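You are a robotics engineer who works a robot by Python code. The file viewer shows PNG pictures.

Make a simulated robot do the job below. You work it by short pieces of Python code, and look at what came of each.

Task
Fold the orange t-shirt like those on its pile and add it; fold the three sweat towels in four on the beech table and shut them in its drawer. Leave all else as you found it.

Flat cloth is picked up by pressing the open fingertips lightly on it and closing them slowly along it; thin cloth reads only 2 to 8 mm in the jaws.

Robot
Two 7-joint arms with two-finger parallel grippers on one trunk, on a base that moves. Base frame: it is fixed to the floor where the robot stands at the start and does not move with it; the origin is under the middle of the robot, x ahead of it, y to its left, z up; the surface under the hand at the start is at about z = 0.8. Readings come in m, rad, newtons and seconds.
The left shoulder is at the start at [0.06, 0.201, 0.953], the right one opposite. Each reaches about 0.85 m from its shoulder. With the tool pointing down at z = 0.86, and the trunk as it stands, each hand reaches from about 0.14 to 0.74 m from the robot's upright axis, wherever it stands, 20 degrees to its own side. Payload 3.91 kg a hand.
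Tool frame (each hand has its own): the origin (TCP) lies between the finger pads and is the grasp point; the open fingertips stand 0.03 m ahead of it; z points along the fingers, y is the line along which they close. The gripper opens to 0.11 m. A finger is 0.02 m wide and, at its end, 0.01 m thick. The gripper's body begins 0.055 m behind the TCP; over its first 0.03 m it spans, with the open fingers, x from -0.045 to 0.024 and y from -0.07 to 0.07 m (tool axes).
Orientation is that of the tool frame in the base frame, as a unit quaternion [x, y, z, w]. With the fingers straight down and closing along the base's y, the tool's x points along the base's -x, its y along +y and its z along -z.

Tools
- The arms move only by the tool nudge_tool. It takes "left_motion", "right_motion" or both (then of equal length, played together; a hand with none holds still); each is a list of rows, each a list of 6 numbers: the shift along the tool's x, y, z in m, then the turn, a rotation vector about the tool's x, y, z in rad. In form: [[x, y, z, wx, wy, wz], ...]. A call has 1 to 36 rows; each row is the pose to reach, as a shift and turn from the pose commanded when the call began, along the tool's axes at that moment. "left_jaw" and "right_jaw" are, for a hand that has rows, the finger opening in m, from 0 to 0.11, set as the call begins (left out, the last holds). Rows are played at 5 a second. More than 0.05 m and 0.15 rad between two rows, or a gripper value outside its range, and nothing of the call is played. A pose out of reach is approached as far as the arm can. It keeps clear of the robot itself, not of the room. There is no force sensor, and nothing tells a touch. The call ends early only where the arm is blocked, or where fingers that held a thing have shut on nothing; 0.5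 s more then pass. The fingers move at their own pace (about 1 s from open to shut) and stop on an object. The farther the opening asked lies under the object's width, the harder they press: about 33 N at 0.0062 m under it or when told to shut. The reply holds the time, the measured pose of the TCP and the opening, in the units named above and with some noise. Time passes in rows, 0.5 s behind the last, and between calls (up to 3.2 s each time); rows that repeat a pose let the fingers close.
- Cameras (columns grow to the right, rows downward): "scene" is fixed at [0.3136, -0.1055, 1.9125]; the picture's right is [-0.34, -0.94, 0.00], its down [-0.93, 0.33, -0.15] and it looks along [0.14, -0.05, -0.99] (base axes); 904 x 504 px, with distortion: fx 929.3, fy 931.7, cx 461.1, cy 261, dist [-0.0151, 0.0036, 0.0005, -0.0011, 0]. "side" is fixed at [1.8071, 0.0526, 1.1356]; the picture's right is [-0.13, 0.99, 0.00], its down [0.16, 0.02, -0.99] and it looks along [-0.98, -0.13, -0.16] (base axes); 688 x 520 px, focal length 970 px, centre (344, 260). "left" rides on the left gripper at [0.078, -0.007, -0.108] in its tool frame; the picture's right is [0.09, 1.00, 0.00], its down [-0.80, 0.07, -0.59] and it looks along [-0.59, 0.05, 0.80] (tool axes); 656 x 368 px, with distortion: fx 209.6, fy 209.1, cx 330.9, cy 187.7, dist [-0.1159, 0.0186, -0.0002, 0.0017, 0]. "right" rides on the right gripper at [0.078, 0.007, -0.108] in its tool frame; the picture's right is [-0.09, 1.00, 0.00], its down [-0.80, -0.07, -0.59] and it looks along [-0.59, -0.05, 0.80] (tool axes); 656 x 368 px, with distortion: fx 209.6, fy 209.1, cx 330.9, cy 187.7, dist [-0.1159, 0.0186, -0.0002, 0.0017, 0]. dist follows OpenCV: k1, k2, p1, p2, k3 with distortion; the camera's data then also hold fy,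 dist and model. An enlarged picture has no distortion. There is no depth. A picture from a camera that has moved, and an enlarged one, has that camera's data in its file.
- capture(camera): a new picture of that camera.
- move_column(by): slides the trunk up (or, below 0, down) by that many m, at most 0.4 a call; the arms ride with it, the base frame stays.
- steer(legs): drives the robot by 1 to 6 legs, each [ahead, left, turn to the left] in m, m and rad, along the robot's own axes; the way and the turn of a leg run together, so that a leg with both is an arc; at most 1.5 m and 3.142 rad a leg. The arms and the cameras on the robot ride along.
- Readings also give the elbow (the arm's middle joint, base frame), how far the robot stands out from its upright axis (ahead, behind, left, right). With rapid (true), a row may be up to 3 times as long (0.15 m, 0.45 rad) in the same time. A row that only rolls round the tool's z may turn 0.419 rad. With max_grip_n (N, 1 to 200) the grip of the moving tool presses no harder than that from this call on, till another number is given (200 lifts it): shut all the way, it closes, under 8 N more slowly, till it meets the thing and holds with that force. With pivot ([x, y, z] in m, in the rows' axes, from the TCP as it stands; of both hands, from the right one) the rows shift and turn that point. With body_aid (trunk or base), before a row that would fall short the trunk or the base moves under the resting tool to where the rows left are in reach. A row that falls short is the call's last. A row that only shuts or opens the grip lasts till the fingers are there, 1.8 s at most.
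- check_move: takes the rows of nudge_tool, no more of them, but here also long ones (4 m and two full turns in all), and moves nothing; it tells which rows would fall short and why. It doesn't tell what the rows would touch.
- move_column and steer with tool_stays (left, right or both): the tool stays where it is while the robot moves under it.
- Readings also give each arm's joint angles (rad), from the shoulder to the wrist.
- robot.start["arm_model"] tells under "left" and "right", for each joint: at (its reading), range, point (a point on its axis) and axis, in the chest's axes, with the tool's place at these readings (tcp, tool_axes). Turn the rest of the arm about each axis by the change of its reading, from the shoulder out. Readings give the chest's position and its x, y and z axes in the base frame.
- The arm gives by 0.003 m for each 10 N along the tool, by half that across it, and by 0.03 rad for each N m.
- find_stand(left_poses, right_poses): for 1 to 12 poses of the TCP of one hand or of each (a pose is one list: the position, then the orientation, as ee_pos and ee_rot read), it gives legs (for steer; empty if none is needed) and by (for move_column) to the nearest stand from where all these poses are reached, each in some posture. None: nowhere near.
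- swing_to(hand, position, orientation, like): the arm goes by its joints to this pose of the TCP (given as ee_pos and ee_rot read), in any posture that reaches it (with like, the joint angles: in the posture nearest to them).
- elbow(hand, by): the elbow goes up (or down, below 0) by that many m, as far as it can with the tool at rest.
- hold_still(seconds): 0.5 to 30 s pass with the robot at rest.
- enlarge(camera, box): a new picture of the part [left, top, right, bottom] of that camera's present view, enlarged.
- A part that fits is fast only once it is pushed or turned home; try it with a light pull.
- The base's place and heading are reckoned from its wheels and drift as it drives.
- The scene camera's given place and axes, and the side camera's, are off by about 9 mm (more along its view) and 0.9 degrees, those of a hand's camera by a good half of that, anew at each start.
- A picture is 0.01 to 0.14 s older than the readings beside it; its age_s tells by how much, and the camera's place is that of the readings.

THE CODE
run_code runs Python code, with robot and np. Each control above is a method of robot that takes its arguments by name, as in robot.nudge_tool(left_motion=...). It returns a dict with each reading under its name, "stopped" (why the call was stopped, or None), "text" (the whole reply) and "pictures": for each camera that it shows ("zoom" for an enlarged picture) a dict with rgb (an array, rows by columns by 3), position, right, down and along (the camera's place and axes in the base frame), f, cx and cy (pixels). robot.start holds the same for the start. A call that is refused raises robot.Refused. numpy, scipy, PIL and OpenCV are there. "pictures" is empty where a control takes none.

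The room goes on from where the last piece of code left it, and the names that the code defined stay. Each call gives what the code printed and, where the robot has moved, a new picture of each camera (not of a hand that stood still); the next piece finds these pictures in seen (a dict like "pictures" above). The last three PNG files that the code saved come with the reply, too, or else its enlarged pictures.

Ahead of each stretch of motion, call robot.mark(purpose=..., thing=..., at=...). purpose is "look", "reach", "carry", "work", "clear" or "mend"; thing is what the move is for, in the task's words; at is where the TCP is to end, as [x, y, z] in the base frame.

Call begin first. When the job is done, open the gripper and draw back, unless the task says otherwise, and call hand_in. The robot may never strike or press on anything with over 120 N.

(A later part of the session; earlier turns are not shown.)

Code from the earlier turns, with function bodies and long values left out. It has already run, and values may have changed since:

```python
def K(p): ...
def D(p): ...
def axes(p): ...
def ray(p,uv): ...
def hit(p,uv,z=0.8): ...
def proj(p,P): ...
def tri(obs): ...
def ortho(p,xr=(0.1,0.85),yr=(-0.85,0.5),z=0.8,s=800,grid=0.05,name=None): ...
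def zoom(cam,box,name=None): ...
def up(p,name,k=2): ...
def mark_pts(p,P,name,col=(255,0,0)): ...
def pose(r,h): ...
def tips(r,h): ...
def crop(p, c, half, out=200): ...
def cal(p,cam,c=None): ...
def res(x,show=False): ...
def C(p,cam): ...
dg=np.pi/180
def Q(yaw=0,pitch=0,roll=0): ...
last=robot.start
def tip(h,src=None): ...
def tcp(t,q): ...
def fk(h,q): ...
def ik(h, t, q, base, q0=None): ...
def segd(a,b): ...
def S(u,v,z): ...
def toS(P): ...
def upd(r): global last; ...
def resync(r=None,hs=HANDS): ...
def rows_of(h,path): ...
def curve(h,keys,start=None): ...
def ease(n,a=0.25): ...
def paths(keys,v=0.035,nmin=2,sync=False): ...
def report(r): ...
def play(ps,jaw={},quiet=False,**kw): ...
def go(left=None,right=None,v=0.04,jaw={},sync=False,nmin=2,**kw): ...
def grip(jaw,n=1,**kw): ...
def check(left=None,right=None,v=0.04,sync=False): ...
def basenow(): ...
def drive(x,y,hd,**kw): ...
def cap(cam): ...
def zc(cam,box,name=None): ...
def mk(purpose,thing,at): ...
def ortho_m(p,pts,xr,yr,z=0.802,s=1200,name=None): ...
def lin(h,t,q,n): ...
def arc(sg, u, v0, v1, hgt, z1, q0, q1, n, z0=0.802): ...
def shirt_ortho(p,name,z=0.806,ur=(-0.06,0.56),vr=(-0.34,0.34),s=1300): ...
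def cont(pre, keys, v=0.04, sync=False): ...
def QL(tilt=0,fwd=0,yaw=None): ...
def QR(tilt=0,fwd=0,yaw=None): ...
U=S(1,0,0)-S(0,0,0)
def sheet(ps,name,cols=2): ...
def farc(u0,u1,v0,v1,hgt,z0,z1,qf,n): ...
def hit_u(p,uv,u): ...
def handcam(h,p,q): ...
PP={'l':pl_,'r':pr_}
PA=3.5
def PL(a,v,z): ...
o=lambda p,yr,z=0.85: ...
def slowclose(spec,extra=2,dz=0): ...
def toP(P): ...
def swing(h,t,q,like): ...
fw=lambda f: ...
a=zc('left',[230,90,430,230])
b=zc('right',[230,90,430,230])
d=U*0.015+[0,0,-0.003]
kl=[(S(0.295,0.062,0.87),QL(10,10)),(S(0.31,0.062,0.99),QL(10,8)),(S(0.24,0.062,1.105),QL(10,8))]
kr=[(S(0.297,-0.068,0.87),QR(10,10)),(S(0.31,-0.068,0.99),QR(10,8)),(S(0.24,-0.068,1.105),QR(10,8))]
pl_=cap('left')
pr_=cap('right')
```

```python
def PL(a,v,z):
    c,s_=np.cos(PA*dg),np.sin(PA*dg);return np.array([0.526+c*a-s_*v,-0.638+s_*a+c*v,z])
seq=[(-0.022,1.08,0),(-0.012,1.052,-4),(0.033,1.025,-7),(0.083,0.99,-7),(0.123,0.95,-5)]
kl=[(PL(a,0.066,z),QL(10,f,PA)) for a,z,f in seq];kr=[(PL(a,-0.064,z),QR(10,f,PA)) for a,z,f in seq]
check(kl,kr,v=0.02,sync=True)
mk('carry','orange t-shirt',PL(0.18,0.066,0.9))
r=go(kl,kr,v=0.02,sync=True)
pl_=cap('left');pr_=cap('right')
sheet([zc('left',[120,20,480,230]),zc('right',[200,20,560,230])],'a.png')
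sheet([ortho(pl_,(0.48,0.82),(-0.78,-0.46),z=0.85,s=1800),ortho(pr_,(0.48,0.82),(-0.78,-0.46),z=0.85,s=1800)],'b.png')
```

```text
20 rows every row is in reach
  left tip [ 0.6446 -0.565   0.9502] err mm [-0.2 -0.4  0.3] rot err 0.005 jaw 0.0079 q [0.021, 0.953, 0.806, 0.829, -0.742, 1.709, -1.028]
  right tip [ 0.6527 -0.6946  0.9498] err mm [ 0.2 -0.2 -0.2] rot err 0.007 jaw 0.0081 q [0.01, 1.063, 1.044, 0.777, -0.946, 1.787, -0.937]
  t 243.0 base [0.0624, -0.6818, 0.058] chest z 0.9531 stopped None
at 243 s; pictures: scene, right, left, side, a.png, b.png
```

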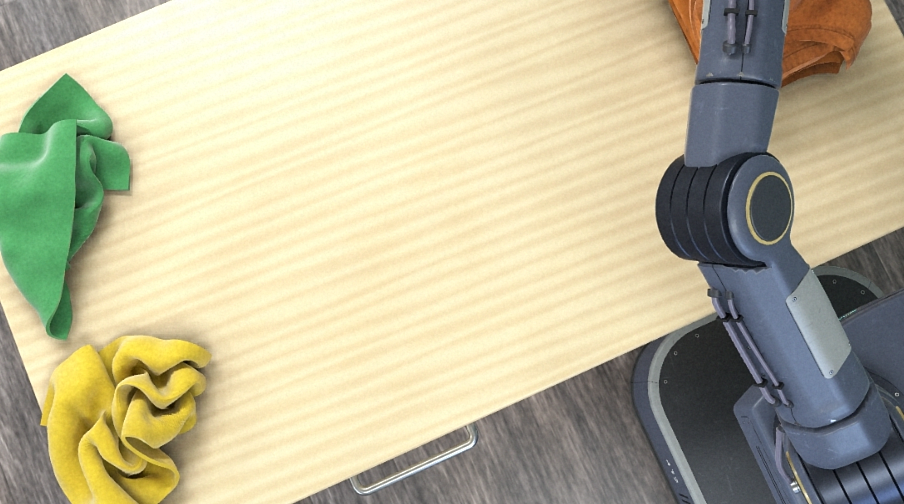

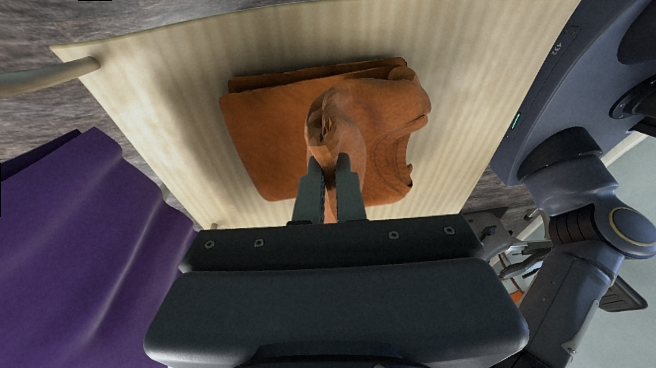

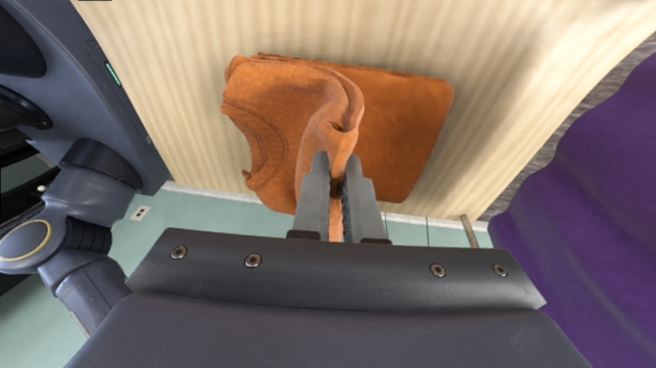

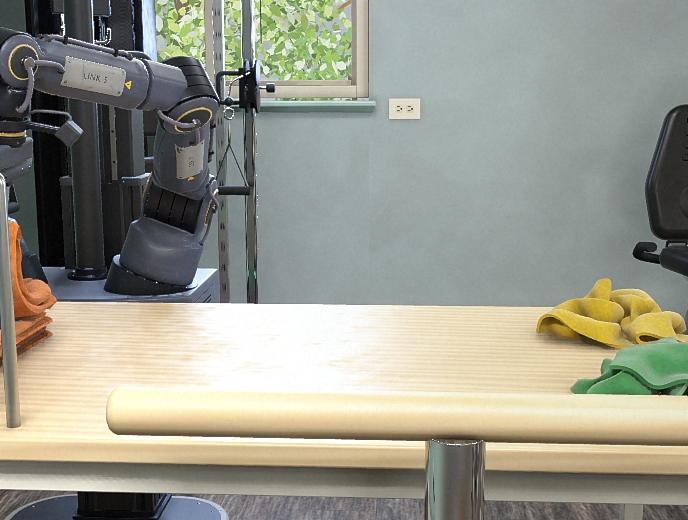

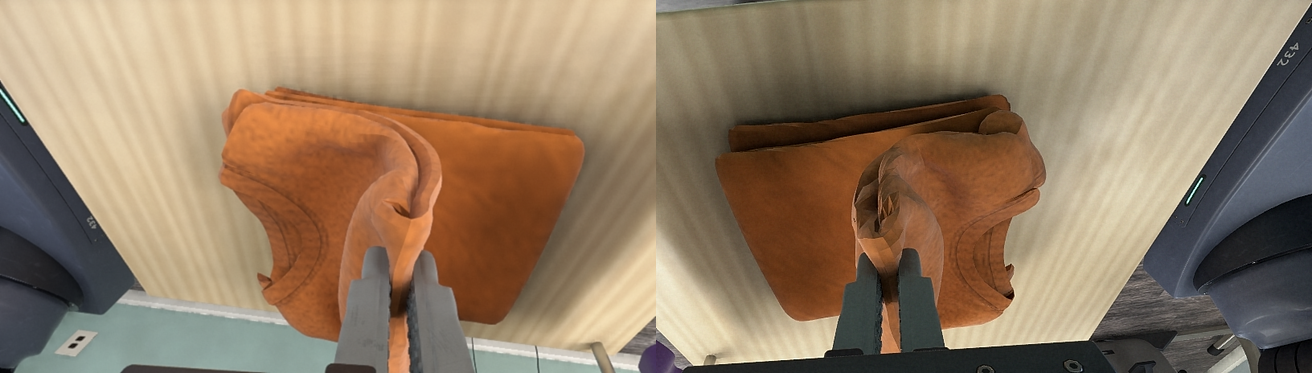

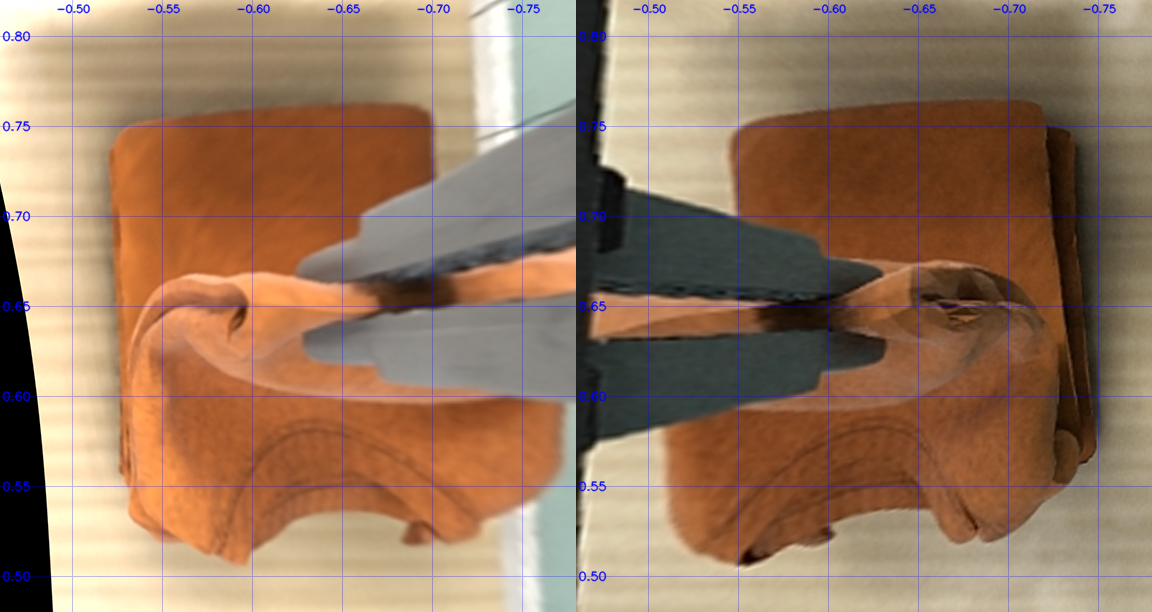

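```python
seq=[(0.160,0.912,-4),(0.190,0.872,-3)]
kl=[(PL(a,0.066,z),QL(10,f,PA)) for a,z,f in seq];kr=[(PL(a,-0.064,z),QR(10,f,PA)) for a,z,f in seq]
check(kl,kr,v=0.02,sync=True)
r=go(kl,kr,v=0.02,sync=True)
pl_=cap('left');pr_=cap('right')
sheet([zc('left',[60,20,480,250]),zc('right',[200,20,620,250])],'a.png')
sheet([ortho(pl_,(0.48,0.82),(-0.78,-0.46),z=0.85,s=1800),ortho(pr_,(0.48,0.82),(-0.78,-0.46),z=0.85,s=1800)],'b.png')
```

```text
7 rows every row is in reach
  left tip [ 0.7117 -0.5612  0.8725] err mm [ 0.  -0.8  0.5] rot err 0.006 jaw 0.0079 q [-0.037, 1.189, 0.728, 0.538, -0.813, 1.649, -1.192]
  right tip [ 0.7193 -0.6903  0.872 ] err mm [-0.2 -0.  -0. ] rot err 0.004 jaw 0.0084 q [-0.066, 1.265, 0.946, 0.48, -1.021, 1.7, -1.129]
  t 244.9 base [0.0624, -0.6818, 0.058] chest z 0.9531 stopped None
at 245 s; pictures: scene, right, left, side, a.png, b.png
```

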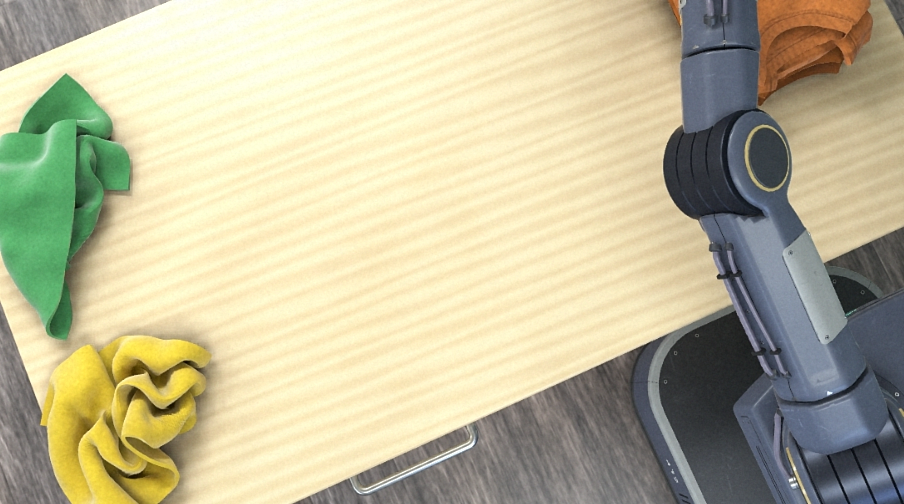

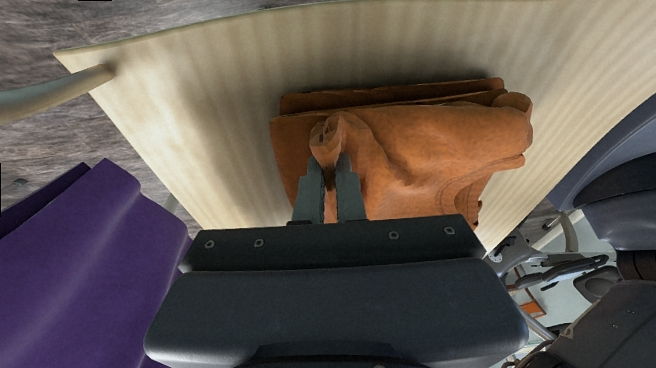

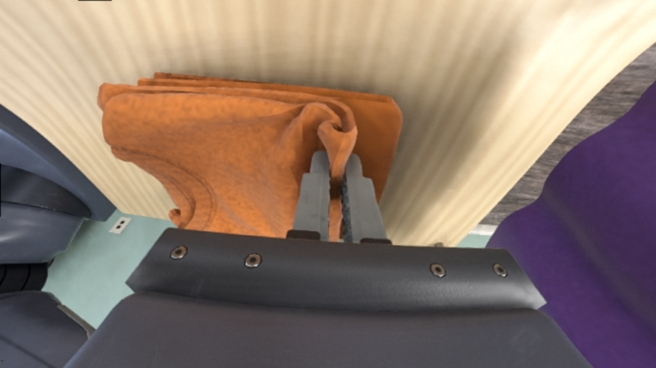

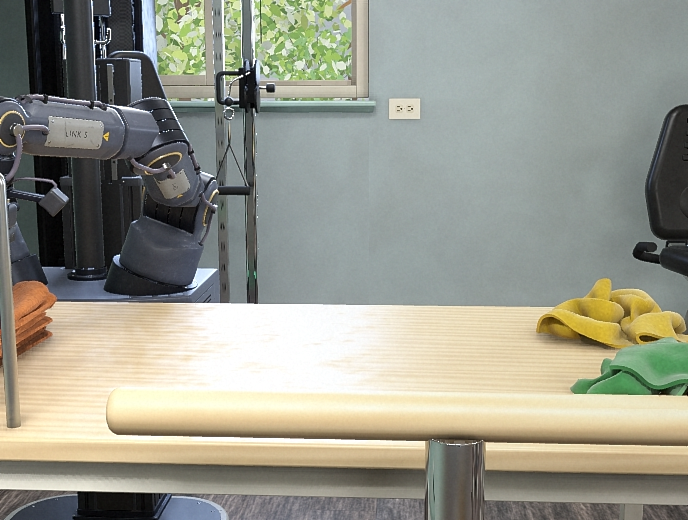

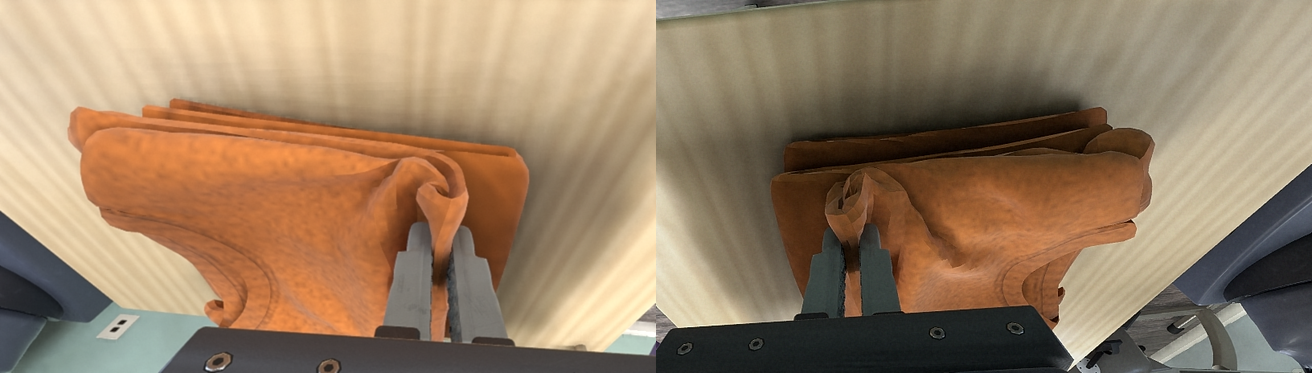

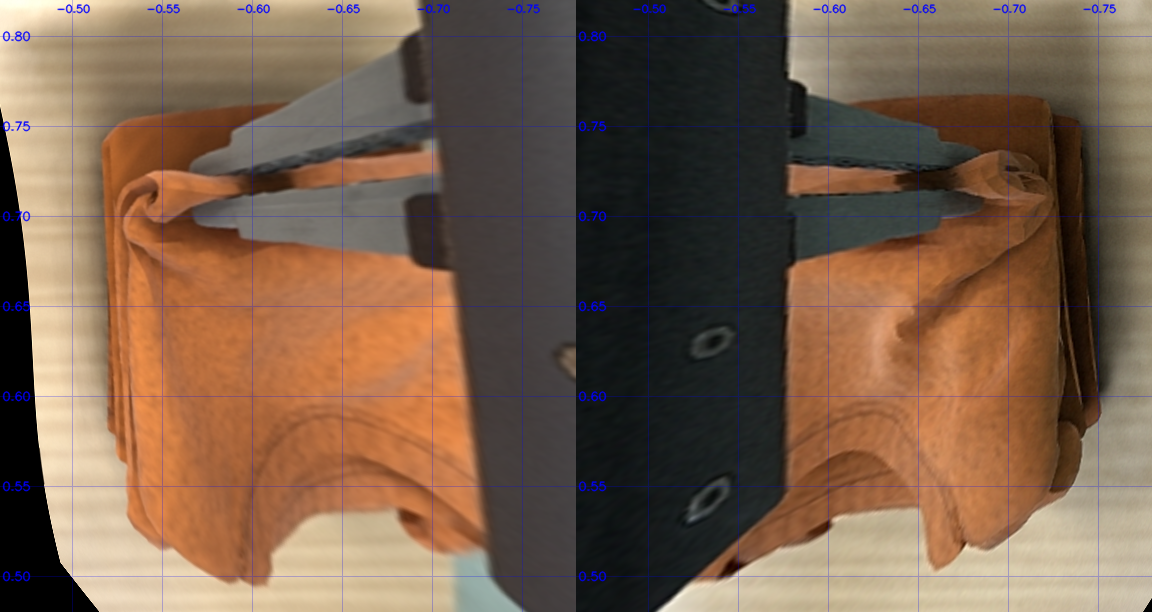

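```python
r=go([(PL(0.201,0.066,0.872),QL(10,-2,PA))],[(PL(0.202,-0.064,0.872),QR(10,-2,PA))],v=0.007,sync=True,quiet=True)
mk('clear','orange t-shirt',PL(0.10,0.1,1.03))
seq=[(0.201,0.873,-2),(0.203,0.875,-1),(0.208,0.876,1),(0.217,0.877,4),(0.226,0.880,7),(0.230,0.892,9),(0.226,0.912,10)]
pre={'left':[(PL(a,0.066,z),QL(10,f,PA)) for a,z,f in seq],'right':[(PL(a,-0.064,z),QR(10,f,PA)) for a,z,f in seq]}
ps=cont(pre,{'left':[(PL(0.19,0.075,0.96),QL(10,11,PA)),(PL(0.14,0.09,1.0),QL(10,10,PA))],'right':[(PL(0.19,-0.075,0.96),QR(10,11,PA)),(PL(0.14,-0.09,1.0),QR(10,10,PA))]},sync=True)
r=play(ps,{'left':0.045,'right':0.045},max_grip_n=200)
sheet([zc('left',[120,20,480,230]),zc('right',[200,20,560,230])],'a.png');zc('side',[0,260,120,400],'c.png')
pl_=cap('left');pr_=cap('right')
sheet([ortho(pl_,(0.48,0.82),(-0.78,-0.46),z=0.86,s=1800),ortho(pr_,(0.48,0.82),(-0.78,-0.46),z=0.86,s=1800)],'b.png')
```

```text
left tip [ 0.6603 -0.5399  1.0001] err mm [ 0.1 -0.3  0.1] rot err 0.001 jaw 0.0451 q [0.084, 0.777, 0.815, 0.981, -0.778, 1.51, -1.014]
  right tip [ 0.6714 -0.7204  0.9997] err mm [ 0.2 -1.  -0.3] rot err 0.006 jaw 0.0453 q [0.101, 0.897, 1.08, 0.956, -1.012, 1.607, -0.897]
  t 248.5 base [0.0624, -0.6818, 0.058] chest z 0.9532 stopped None
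at 248 s; pictures: scene, right, left, side, a.png, c.png, b.png
```

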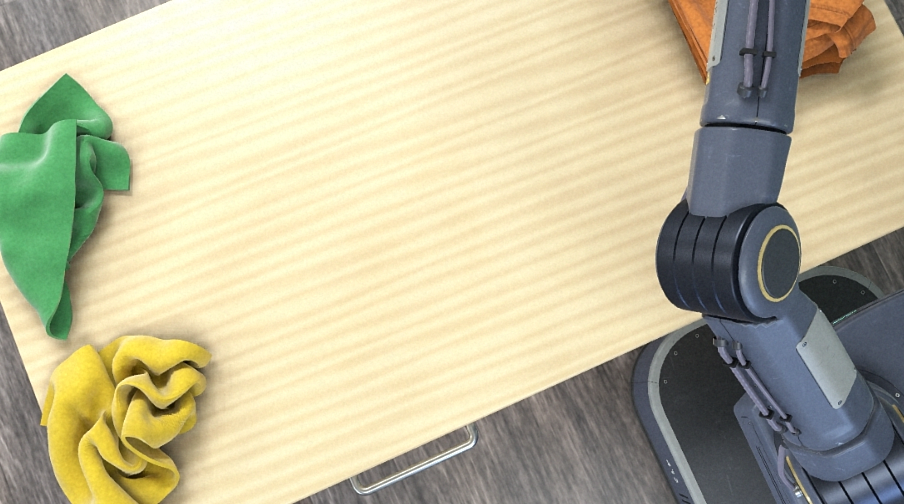

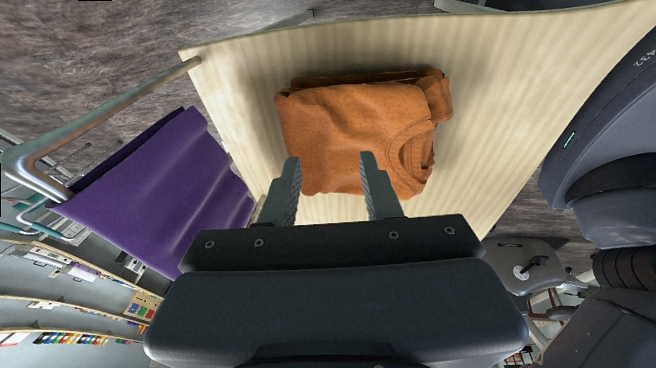

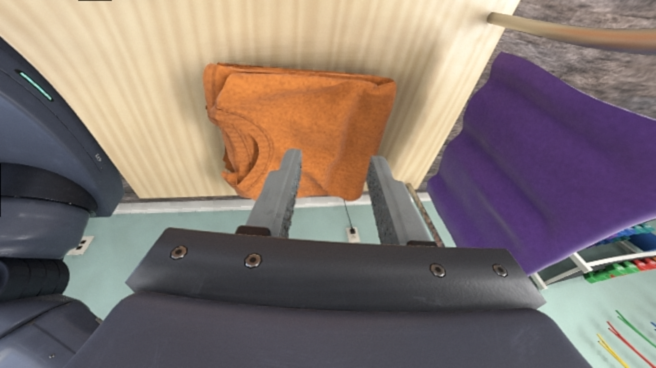

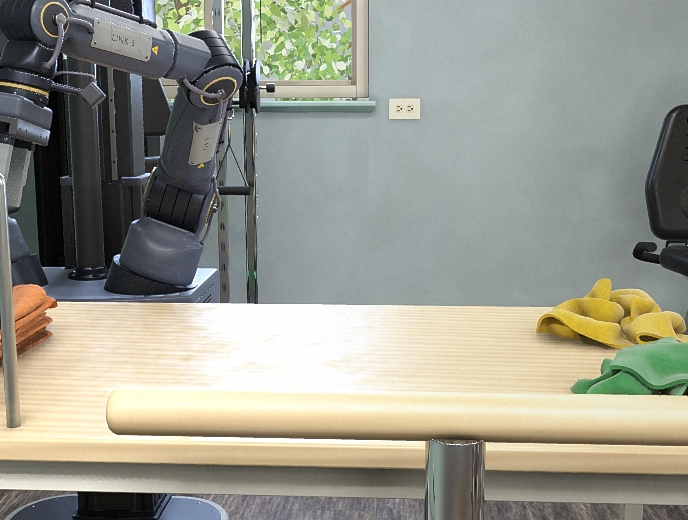

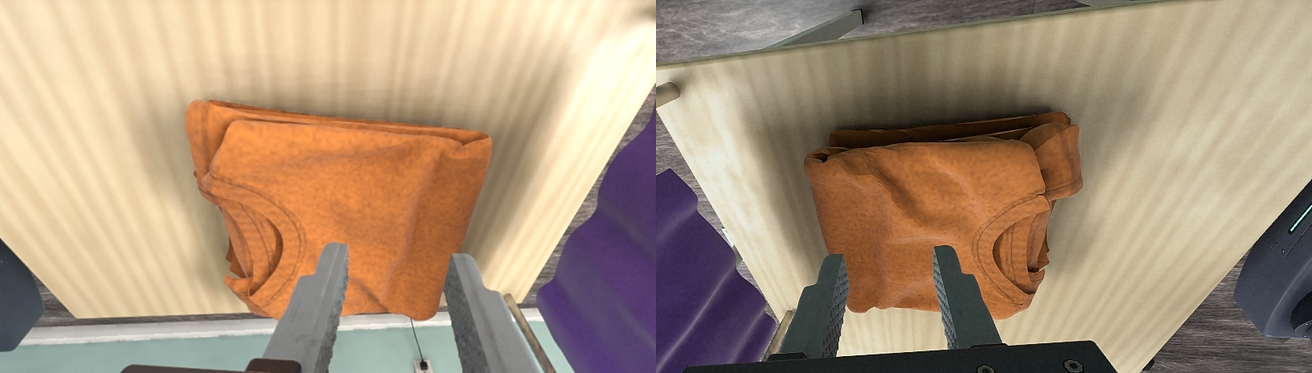

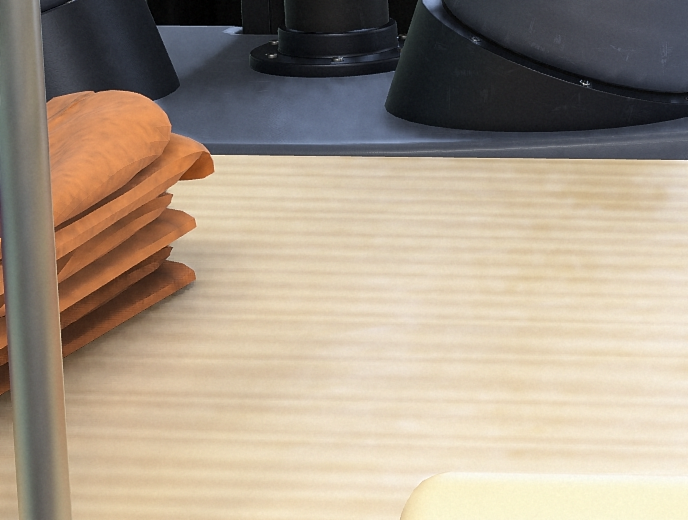

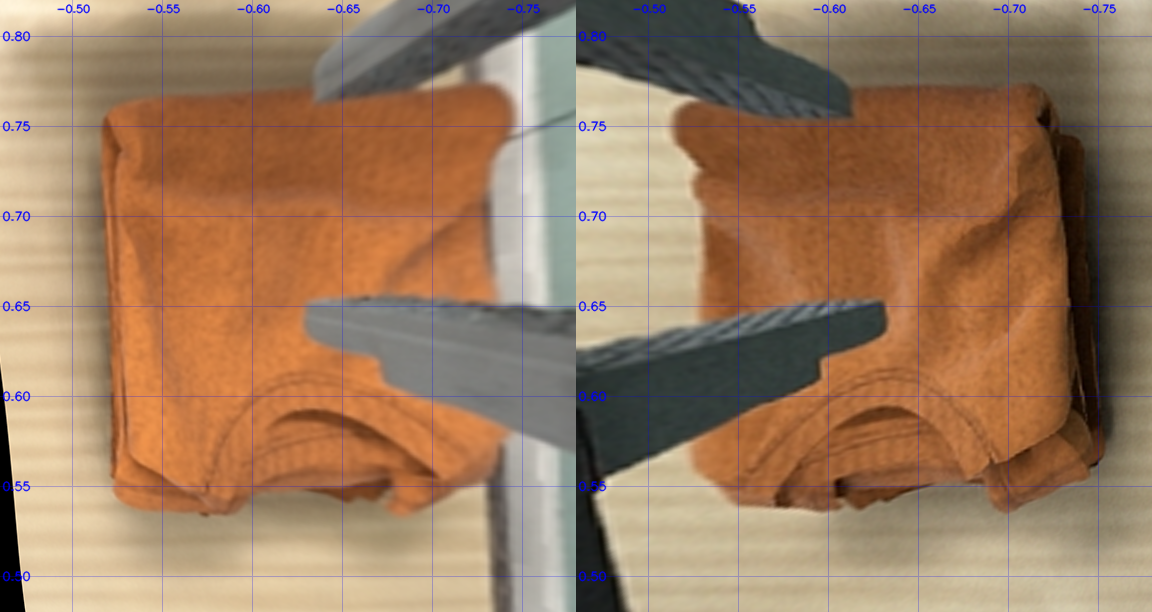

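```python
RL=zc('left',[410,0,656,300],'a.png');RR=zc('right',[0,30,290,310],'b.png')
sheet([crop(PP['l'],(540,120),135,656),crop(PP['r'],(135,125),135,656)],'c.png')
```

```text
at 248 s; pictures: a.png, b.png, c.png
```

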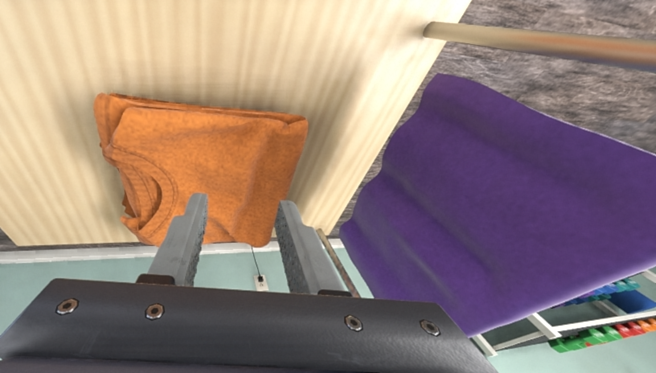

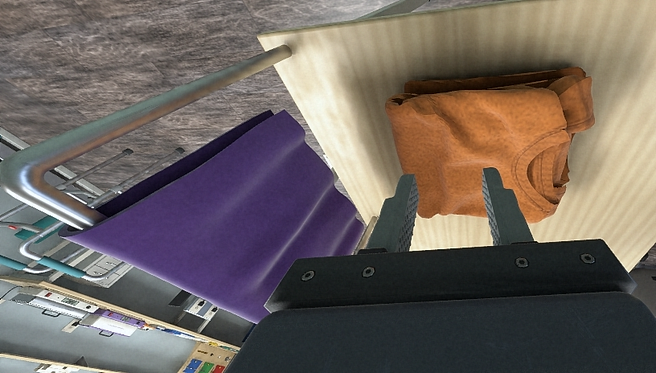

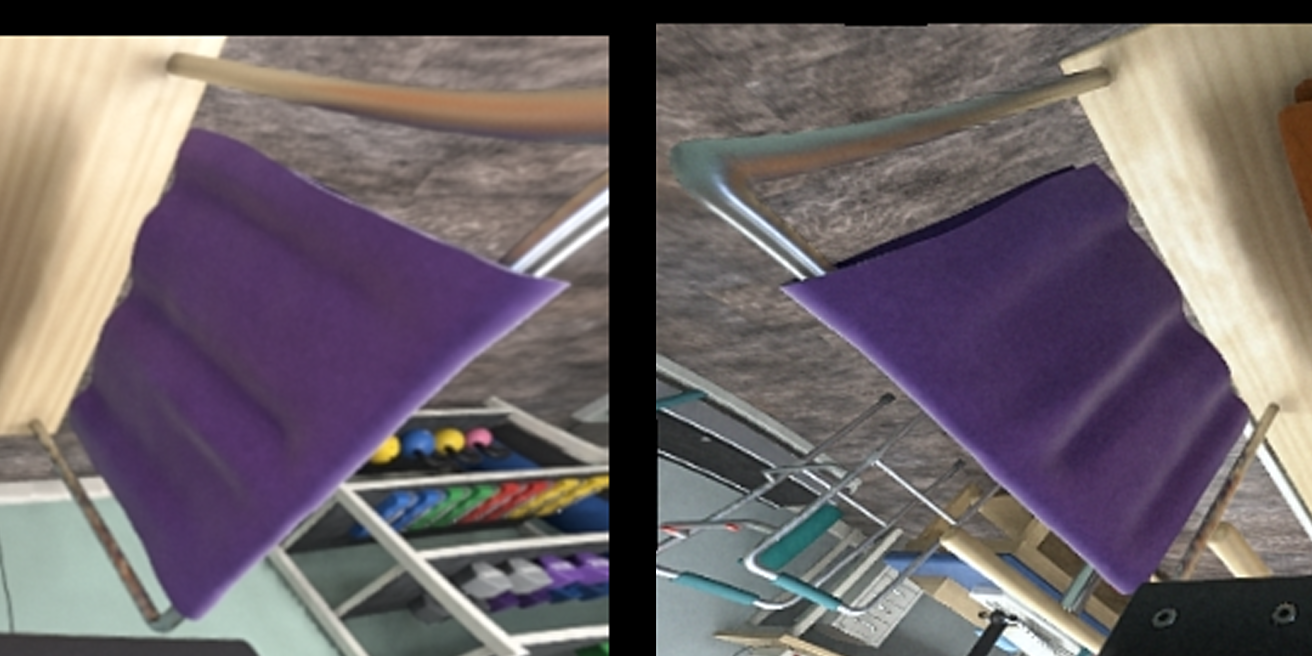

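```python
cl=crop(PP['l'],(540,120),135,656);cr=crop(PP['r'],(135,125),135,656)
for n,a,b in[('top L',(570,284),(475,596)),('top R',(193,618),(125,286)),('bot L',(193,128),(593,410)),('bot R',(70,408),(437,165)),('post L',(170,65),(617,408)),('post R',(35,427),(450,76)),('rail R corner',(163,625),(32,160))]:
    print(n,tri([(cl,a),(cr,b)]))
print('now: bot R',tri([(RL,(339,228)),(RR,(285,111))]),'top R',tri([(RL,(470,336)),(RR,(57,234))]),'post R',tri([(RL,(320,232)),(RR,(287,50))]))
def hit_x(p,uv,x0=0.884,y0=-0.4175):
    # plane of the rail, parallel to the table's long edge
    n=np.array([np.cos(0.0635),np.sin(0.0635),0]);d=ray(p,uv);o=p['position'];t=((np.array([x0,y0,0])-o)@n)/(d@n);return o+d*t[:,None]
print('far corner',hit_x(RR,[(270,110)],0.895),'near',hit_x(RR,[(285,111)],0.875))
print('bar edges',hit_x(RR,[(75,198),(52,215)]))
sd=cap('side');print('side: post top',hit_x(sd,[(2,176),(13,425)]))
zc('side',[0,150,60,230],'a.png')
```

```text
top L (array([ 0.8974, -0.4598,  1.0757]), [array([-10.4,  -1.8]), array([-2.3,  2.5])])
top R (array([ 0.9165, -0.7136,  1.0734]), [array([0.8, 0.6]), array([ 1.9, -0.7])])
bot L (array([ 0.8988, -0.4513,  0.8455]), [array([-3.3, -0.8]), array([-1.9,  1. ])])
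bot R (array([ 0.9232, -0.7001,  0.8446]), [array([4. , 1.7]), array([ 5.3, -1.9])])
post L (array([ 0.8984, -0.4191,  0.8002]), [array([1.9, 0.4]), array([ 1. , -0.5])])
post R (array([ 0.9153, -0.7519,  0.8074]), [array([-2.6, -1. ]), array([-3.9,  1.3])])
rail R corner (array([ 0.9269, -0.754 ,  1.0548]), [array([-2.2, -1.9]), array([-9.7,  0.9])])
now: bot R (array([ 0.9163, -0.7025,  0.8515]), [array([1.5, 0.7]), array([ 2.4, -0.8])]) top R (array([ 0.9932, -0.691 ,  1.0604]), [array([-1.4, -1.4]), array([-2.9,  1.8])]) post R (array([ 0.9181, -0.759 ,  0.8039]), [array([-1.4, -0.6]), array([-2.6,  0.8])])
far corner [[ 0.9139 -0.7147  0.8781]] near [[ 0.8938 -0.7138  0.8781]]
bar edges [[ 0.9044 -0.7376  1.0549]
 [ 0.9042 -0.7359  1.0679]]
side: post top [[ 0.8837 -0.4126  1.0554]
 [ 0.884  -0.4175  0.796 ]]
at 248 s; pictures: a.png
```

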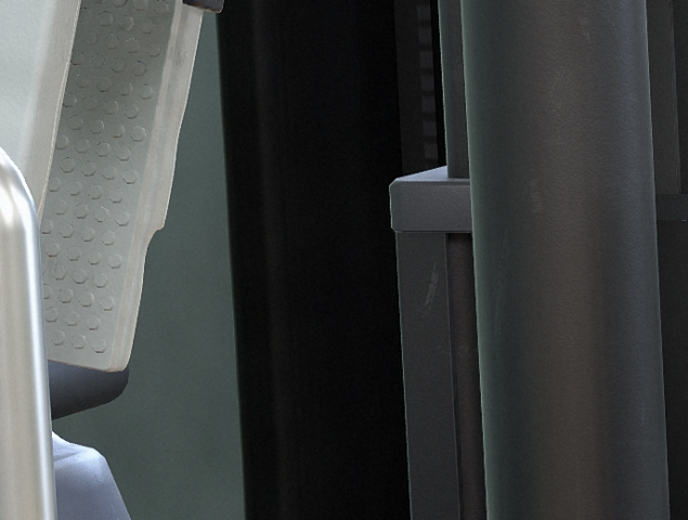

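```python
TA=3.64
def BAR(y,back=0,fw=52,n=0):
    c=np.array([0.897+(-0.425-y)*0.0635,y,1.058]);f=np.array([np.cos(TA*dg),np.sin(TA*dg),0])
    d=f*np.sin(fw*dg)+[0,0,-np.cos(fw*dg)];nn=f*np.cos(fw*dg)+[0,0,np.sin(fw*dg)]
    return c-back*d+n*nn
b=basenow()
for cz in(0.953,1.05,1.13):
  for fw_ in(48,55,62):
    x=ik('left',BAR(-0.492,-0.01,fw_),QL(3,fw_,TA),(*b[:3],cz));y=ik('right',BAR(-0.695,-0.01,fw_),QR(3,fw_,TA),(*b[:3],cz))
    print(cz,fw_,x[0],round(x[1],4),y[0],round(y[1],4))
```

```text
0.953 48 [-0.1525  1.1681  0.6657  0.2    -1.1026  1.023  -1.3486] 0.0208 [-0.2499  1.2201  0.7494  0.2    -1.2669  1.0212 -1.2302] 0.0292
0.953 55 [-0.1559  1.1814  0.6061  0.2    -1.0778  0.9179 -1.3285] 0.0037 [-0.2499  1.2395  0.7668  0.2    -1.3398  0.9279 -1.1923] 0.0125
0.953 62 [-0.0751  1.0826  0.5703  0.4954 -1.2085  0.7104 -1.0896] 0.0 [-0.2119  1.2255  0.7722  0.3077 -1.4578  0.8107 -1.062 ] 0.0
1.05 48 [-0.0961  1.269   0.6019  0.2526 -1.062   0.9116 -1.3099] 0.0 [-0.2033  1.3471  0.7879  0.2    -1.3269  0.9395 -1.2012] 0.0075
1.05 55 [-0.0137  1.1591  0.559   0.5746 -1.2165  0.6886 -1.0452] 0.0 [-0.1284  1.2939  0.7767  0.4219 -1.4798  0.7994 -0.9897] 0.0
1.05 62 [ 0.0157  1.1064  0.493   0.7509 -1.4368  0.5186 -0.7524] 0.0 [-0.0598  1.2443  0.7481  0.6361 -1.7139  0.6741 -0.6995] 0.0
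1.13 48 [ 0.0045  1.282   0.5647  0.4976 -1.1586  0.7261 -1.126 ] 0.0 [-0.1262  1.4204  0.7848  0.313  -1.4051  0.8264 -1.0907] 0.0
1.13 55 [ 0.0378  1.2177  0.4855  0.6979 -1.3433  0.5377 -0.8509] 0.0 [-0.0453  1.3516  0.734   0.575  -1.6227  0.6797 -0.7856] 0.0
1.13 62 [ 0.094   1.2081  0.5446  0.829  -1.7831  0.4581 -0.4678] 0.0 [ 0.0119  1.3383  0.7537  0.7243 -1.9515  0.6075 -0.4797] 0.0
at 248 s; pictures: none, as the robot has not moved
```

```python
def column(by,**kw):
    r=robot.move_column(by=float(by),**kw);upd(r);resync(r);report(r);return r
mk('reach','sweat towels',BAR(-0.492,0.09))
column(0.15)
kl=[(BAR(-0.492,0.06),QL(3,52,TA))];kr=[(BAR(-0.695,0.06),QR(3,52,TA))]
check(kl,kr,v=0.03)
r=go(kl,kr,v=0.03,sync=True)
TL=zc('left',[200,60,460,230]);TR=zc('right',[200,60,460,230]);sheet([TL,TR],'a.png')
```

```text
left tip [ 0.6606 -0.5396  1.1489] err mm [0. 0. 0.] rot err 0.000 jaw 0.0451 q [0.093, 0.785, 0.84, 0.981, -0.796, 1.518, -1.009]
  right tip [ 0.6717 -0.7195  1.149 ] err mm [0. 0. 0.] rot err 0.000 jaw 0.0453 q [0.099, 0.897, 1.08, 0.955, -1.011, 1.607, -0.895]
  t 250.8 base [0.0624, -0.6818, 0.058] chest z 1.1031 stopped None
8 rows every row is in reach
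  left tip [ 0.8536 -0.4949  1.0969] err mm [-0.4  0.   2. ] rot err 0.004 jaw 0.0451 q [0.072, 0.956, 0.569, 0.997, -1.365, 0.675, -0.756]
  right tip [ 0.8663 -0.6985  1.0958] err mm [-0.6 -0.3  0.9] rot err 0.007 jaw 0.0453 q [0.01, 1.089, 0.778, 0.92, -1.614, 0.843, -0.653]
  t 253.3 base [0.0624, -0.6818, 0.058] chest z 1.1027 stopped None
at 253 s; pictures: scene, right, left, side, a.png
```

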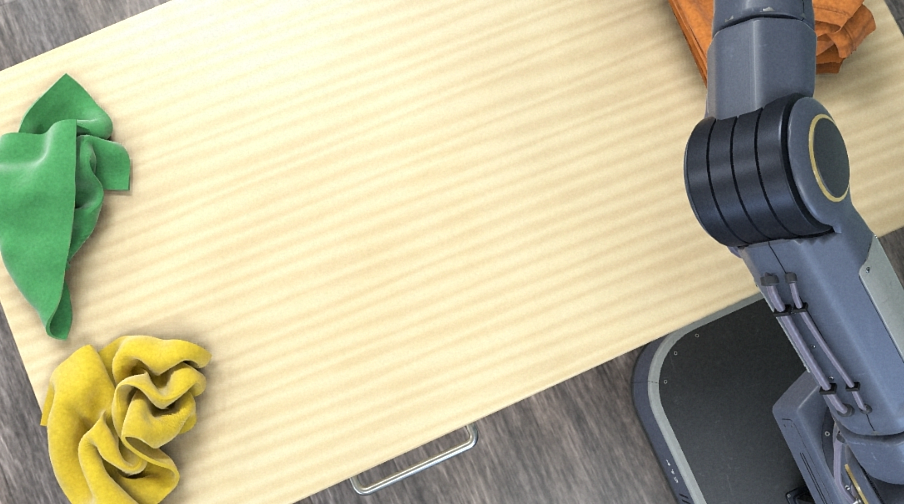

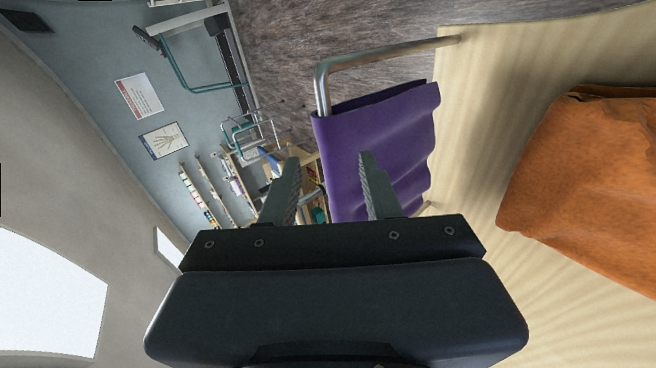

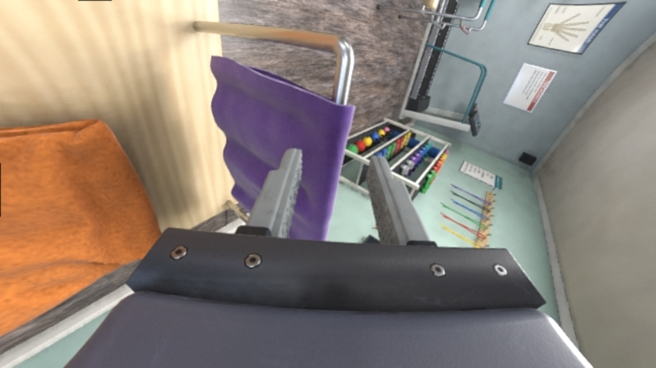

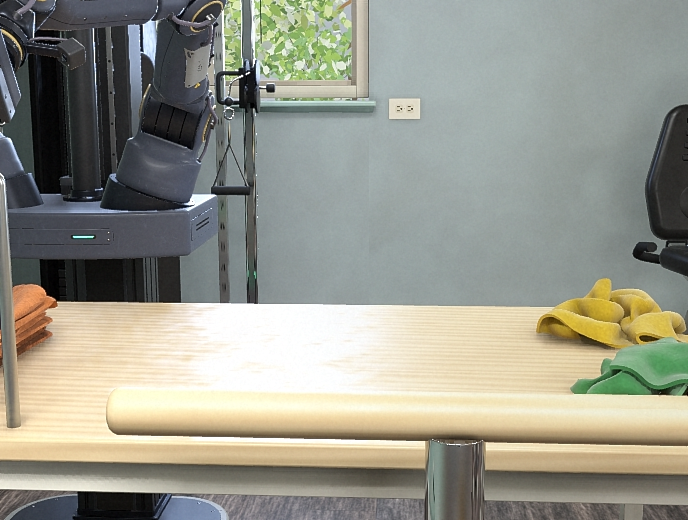

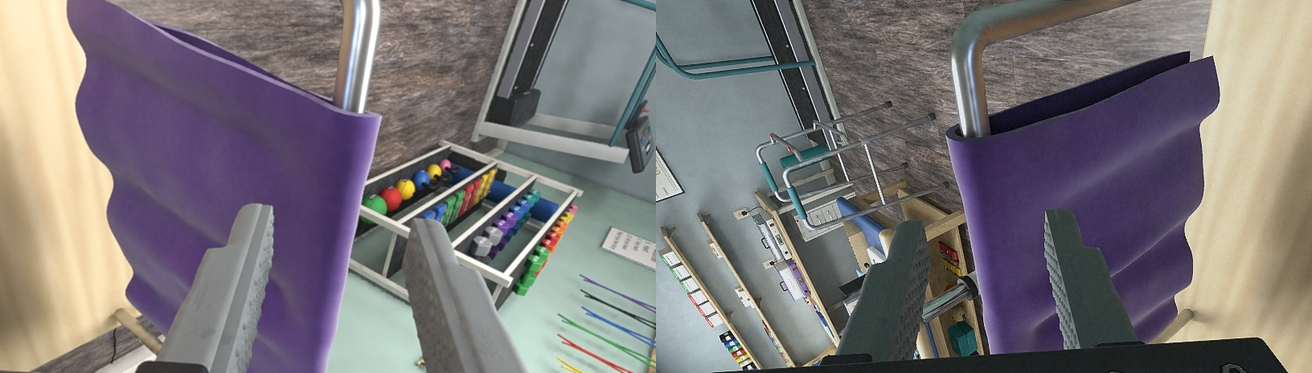

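```python
for p,h,uv,w in[(TL,'left',(349.5,108),33.5),(TR,'right',(318.5,132),30)]:
    d=ray(p,[uv])[0];X=hit_x(p,[uv],0.897,-0.425)[0];zd=(X-p['position'])@p['along']
    print(h,'on plane',X,'diam',w*zd/p['f'])
    p0,q0=pose(last,h);print('  in tool frame (from the tips)',q0.inv().apply(X-p0)-[0,0,0.03])
pl_=cap('left');pr_=cap('right')
print('post feet',hit(pl_,[(196,26)],0.8),hit(pr_,[(458,39)],0.8),hit(pl_,[(230,204)],0.8),hit(pr_,[(428,204)],0.8))
print('bottom corners',tri([(TR,(557,56)),(RR,(285,111))]),tri([(TR,(533,52)),(RR,(270,110))]))
print('bar at the towel edge',tri([(TR,(318.5,132)),(RR,(92,221))]))
```

```text
left on plane [ 0.8996 -0.4653  1.0618] diam 0.013937056568441302
  in tool frame (from the tips) [0.0284 0.0029 0.0584]
right on plane [ 0.9156 -0.7177  1.0608] diam 0.014163719366088031
  in tool frame (from the tips) [ 0.0238 -0.003   0.0587]
post feet [[ 0.8968 -0.4217  0.8   ]] [[ 0.9171 -0.7576  0.8   ]] [[ 0.9223 -0.7636  0.8   ]] [[ 0.8986 -0.417   0.8   ]]
bottom corners (array([ 0.9072, -0.708 ,  0.8649]), [array([-0. ,  0.8]), array([-0.3, -0.4])]) (array([ 0.9218, -0.7109,  0.8707]), [array([-0.1, -0.5]), array([0.3, 0.3])])
bar at the towel edge (array([ 0.9209, -0.7152,  1.0571]), [array([-0. , -0.1]), array([0.2, 0. ])])
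at 253 s; pictures: none, as the robot has not moved
```

```python
mk('reach','sweat towels',BAR(-0.492,0.02))
up_=np.array([0,0,0.0028])
r=go([(BAR(-0.492,-0.009)+up_,QL(3,52,TA))],[(BAR(-0.694,-0.009)+up_,QR(3,52,TA))],v=0.018,sync=True)
a=zc('left',[240,80,430,200]);b=zc('right',[240,80,430,200])
r=grip({'left':0,'right':0},max_grip_n=10)
sheet([a,b,zc('left',[240,80,430,200]),zc('right',[240,80,430,200])],'a.png')
```

```text
left tip [ 0.908  -0.4912  1.057 ] err mm [-0.3  0.3  1.8] rot err 0.004 jaw 0.0451 q [0.031, 1.187, 0.599, 0.649, -1.299, 0.679, -0.977]
  right tip [ 0.9207 -0.6942  1.0558] err mm [-0.4 -0.6  0.6] rot err 0.007 jaw 0.0453 q [-0.07, 1.307, 0.789, 0.532, -1.543, 0.794, -0.897]
  t 254.9 base [0.0624, -0.6818, 0.058] chest z 1.1028 stopped None
  left tip [ 0.9074 -0.4917  1.0548] err mm [-0.9 -0.1 -0.3] rot err 0.006 jaw 0.0198 q [0.031, 1.187, 0.599, 0.653, -1.295, 0.679, -0.984]
  right tip [ 0.9204 -0.6947  1.0552] err mm [-0.7 -1.2 -0. ] rot err 0.005 jaw 0.0202 q [-0.066, 1.304, 0.787, 0.539, -1.539, 0.791, -0.899]
  t 257.8 base [0.0623, -0.6818, 0.058] chest z 1.1027 stopped None
at 258 s; pictures: scene, right, left, side, a.png
```

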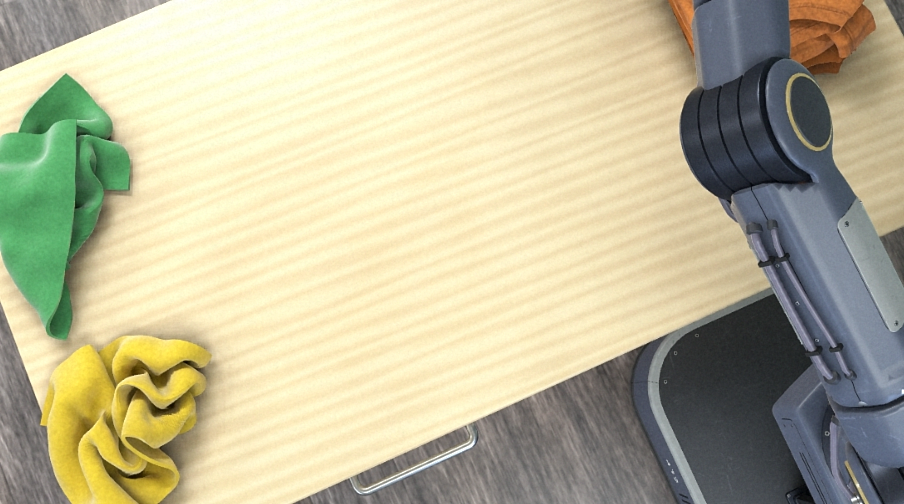

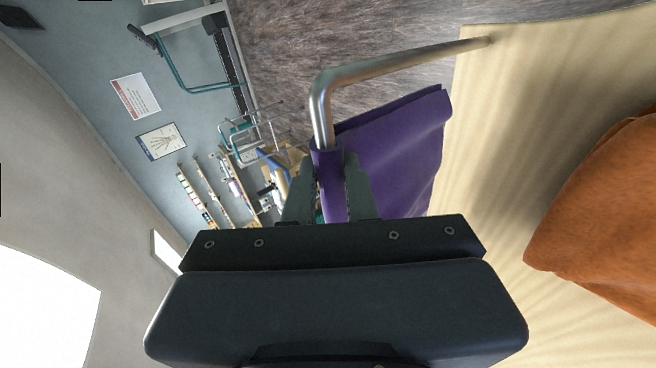

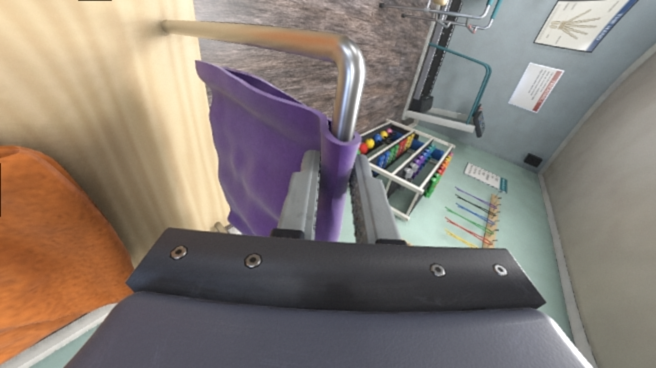

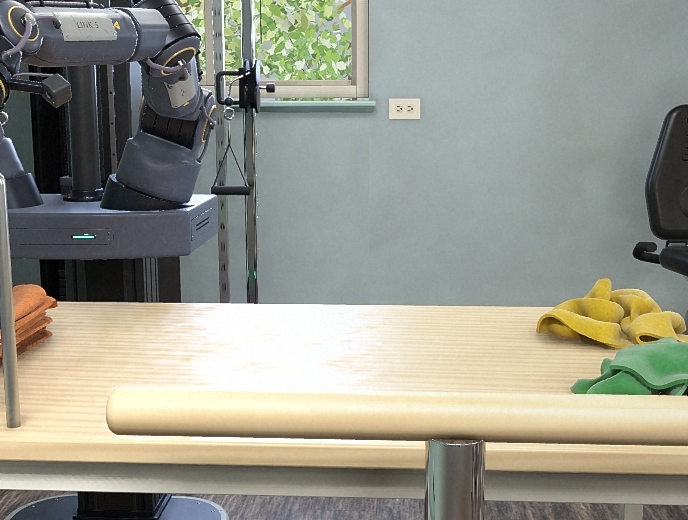

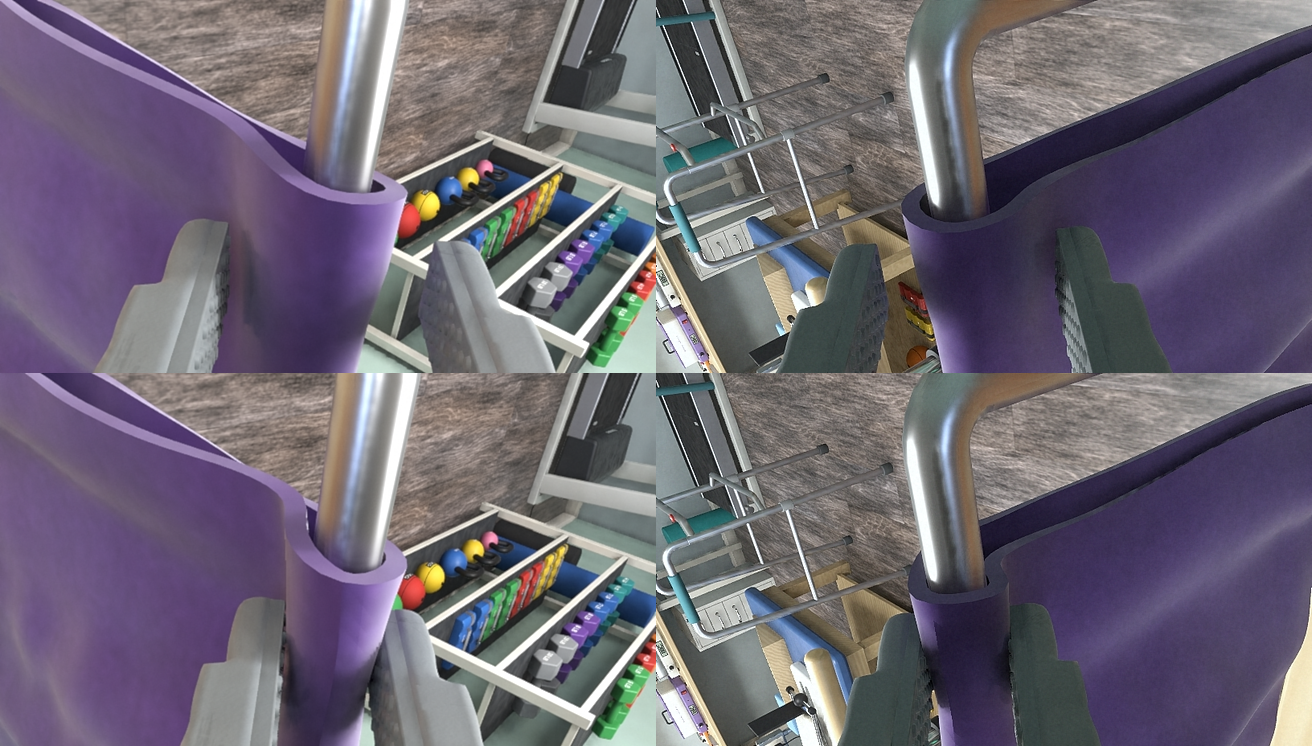

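```python
mk('carry','sweat towels',BAR(-0.492,0.06))
r=go([(BAR(-0.492,0.028)+up_,QL(3,52,TA))],[(BAR(-0.694,0.028)+up_,QR(3,52,TA))],v=0.005,sync=True)
sheet([zc('left',[240,80,430,200]),zc('right',[240,80,430,200])],'a.png')
```

```text
left tip [ 0.8781 -0.4939  1.0803] err mm [-1.1 -0.5  2.3] rot err 0.002 jaw 0.0057 q [0.051, 1.047, 0.559, 0.857, -1.321, 0.668, -0.85]
  right tip [ 0.8911 -0.6966  1.0783] err mm [-0.9 -1.2  0.3] rot err 0.002 jaw 0.0059 q [-0.012, 1.183, 0.796, 0.771, -1.606, 0.824, -0.749]
  t 261.5 base [0.0624, -0.6818, 0.058] chest z 1.1022 stopped None
at 262 s; pictures: scene, right, left, side, a.png
```

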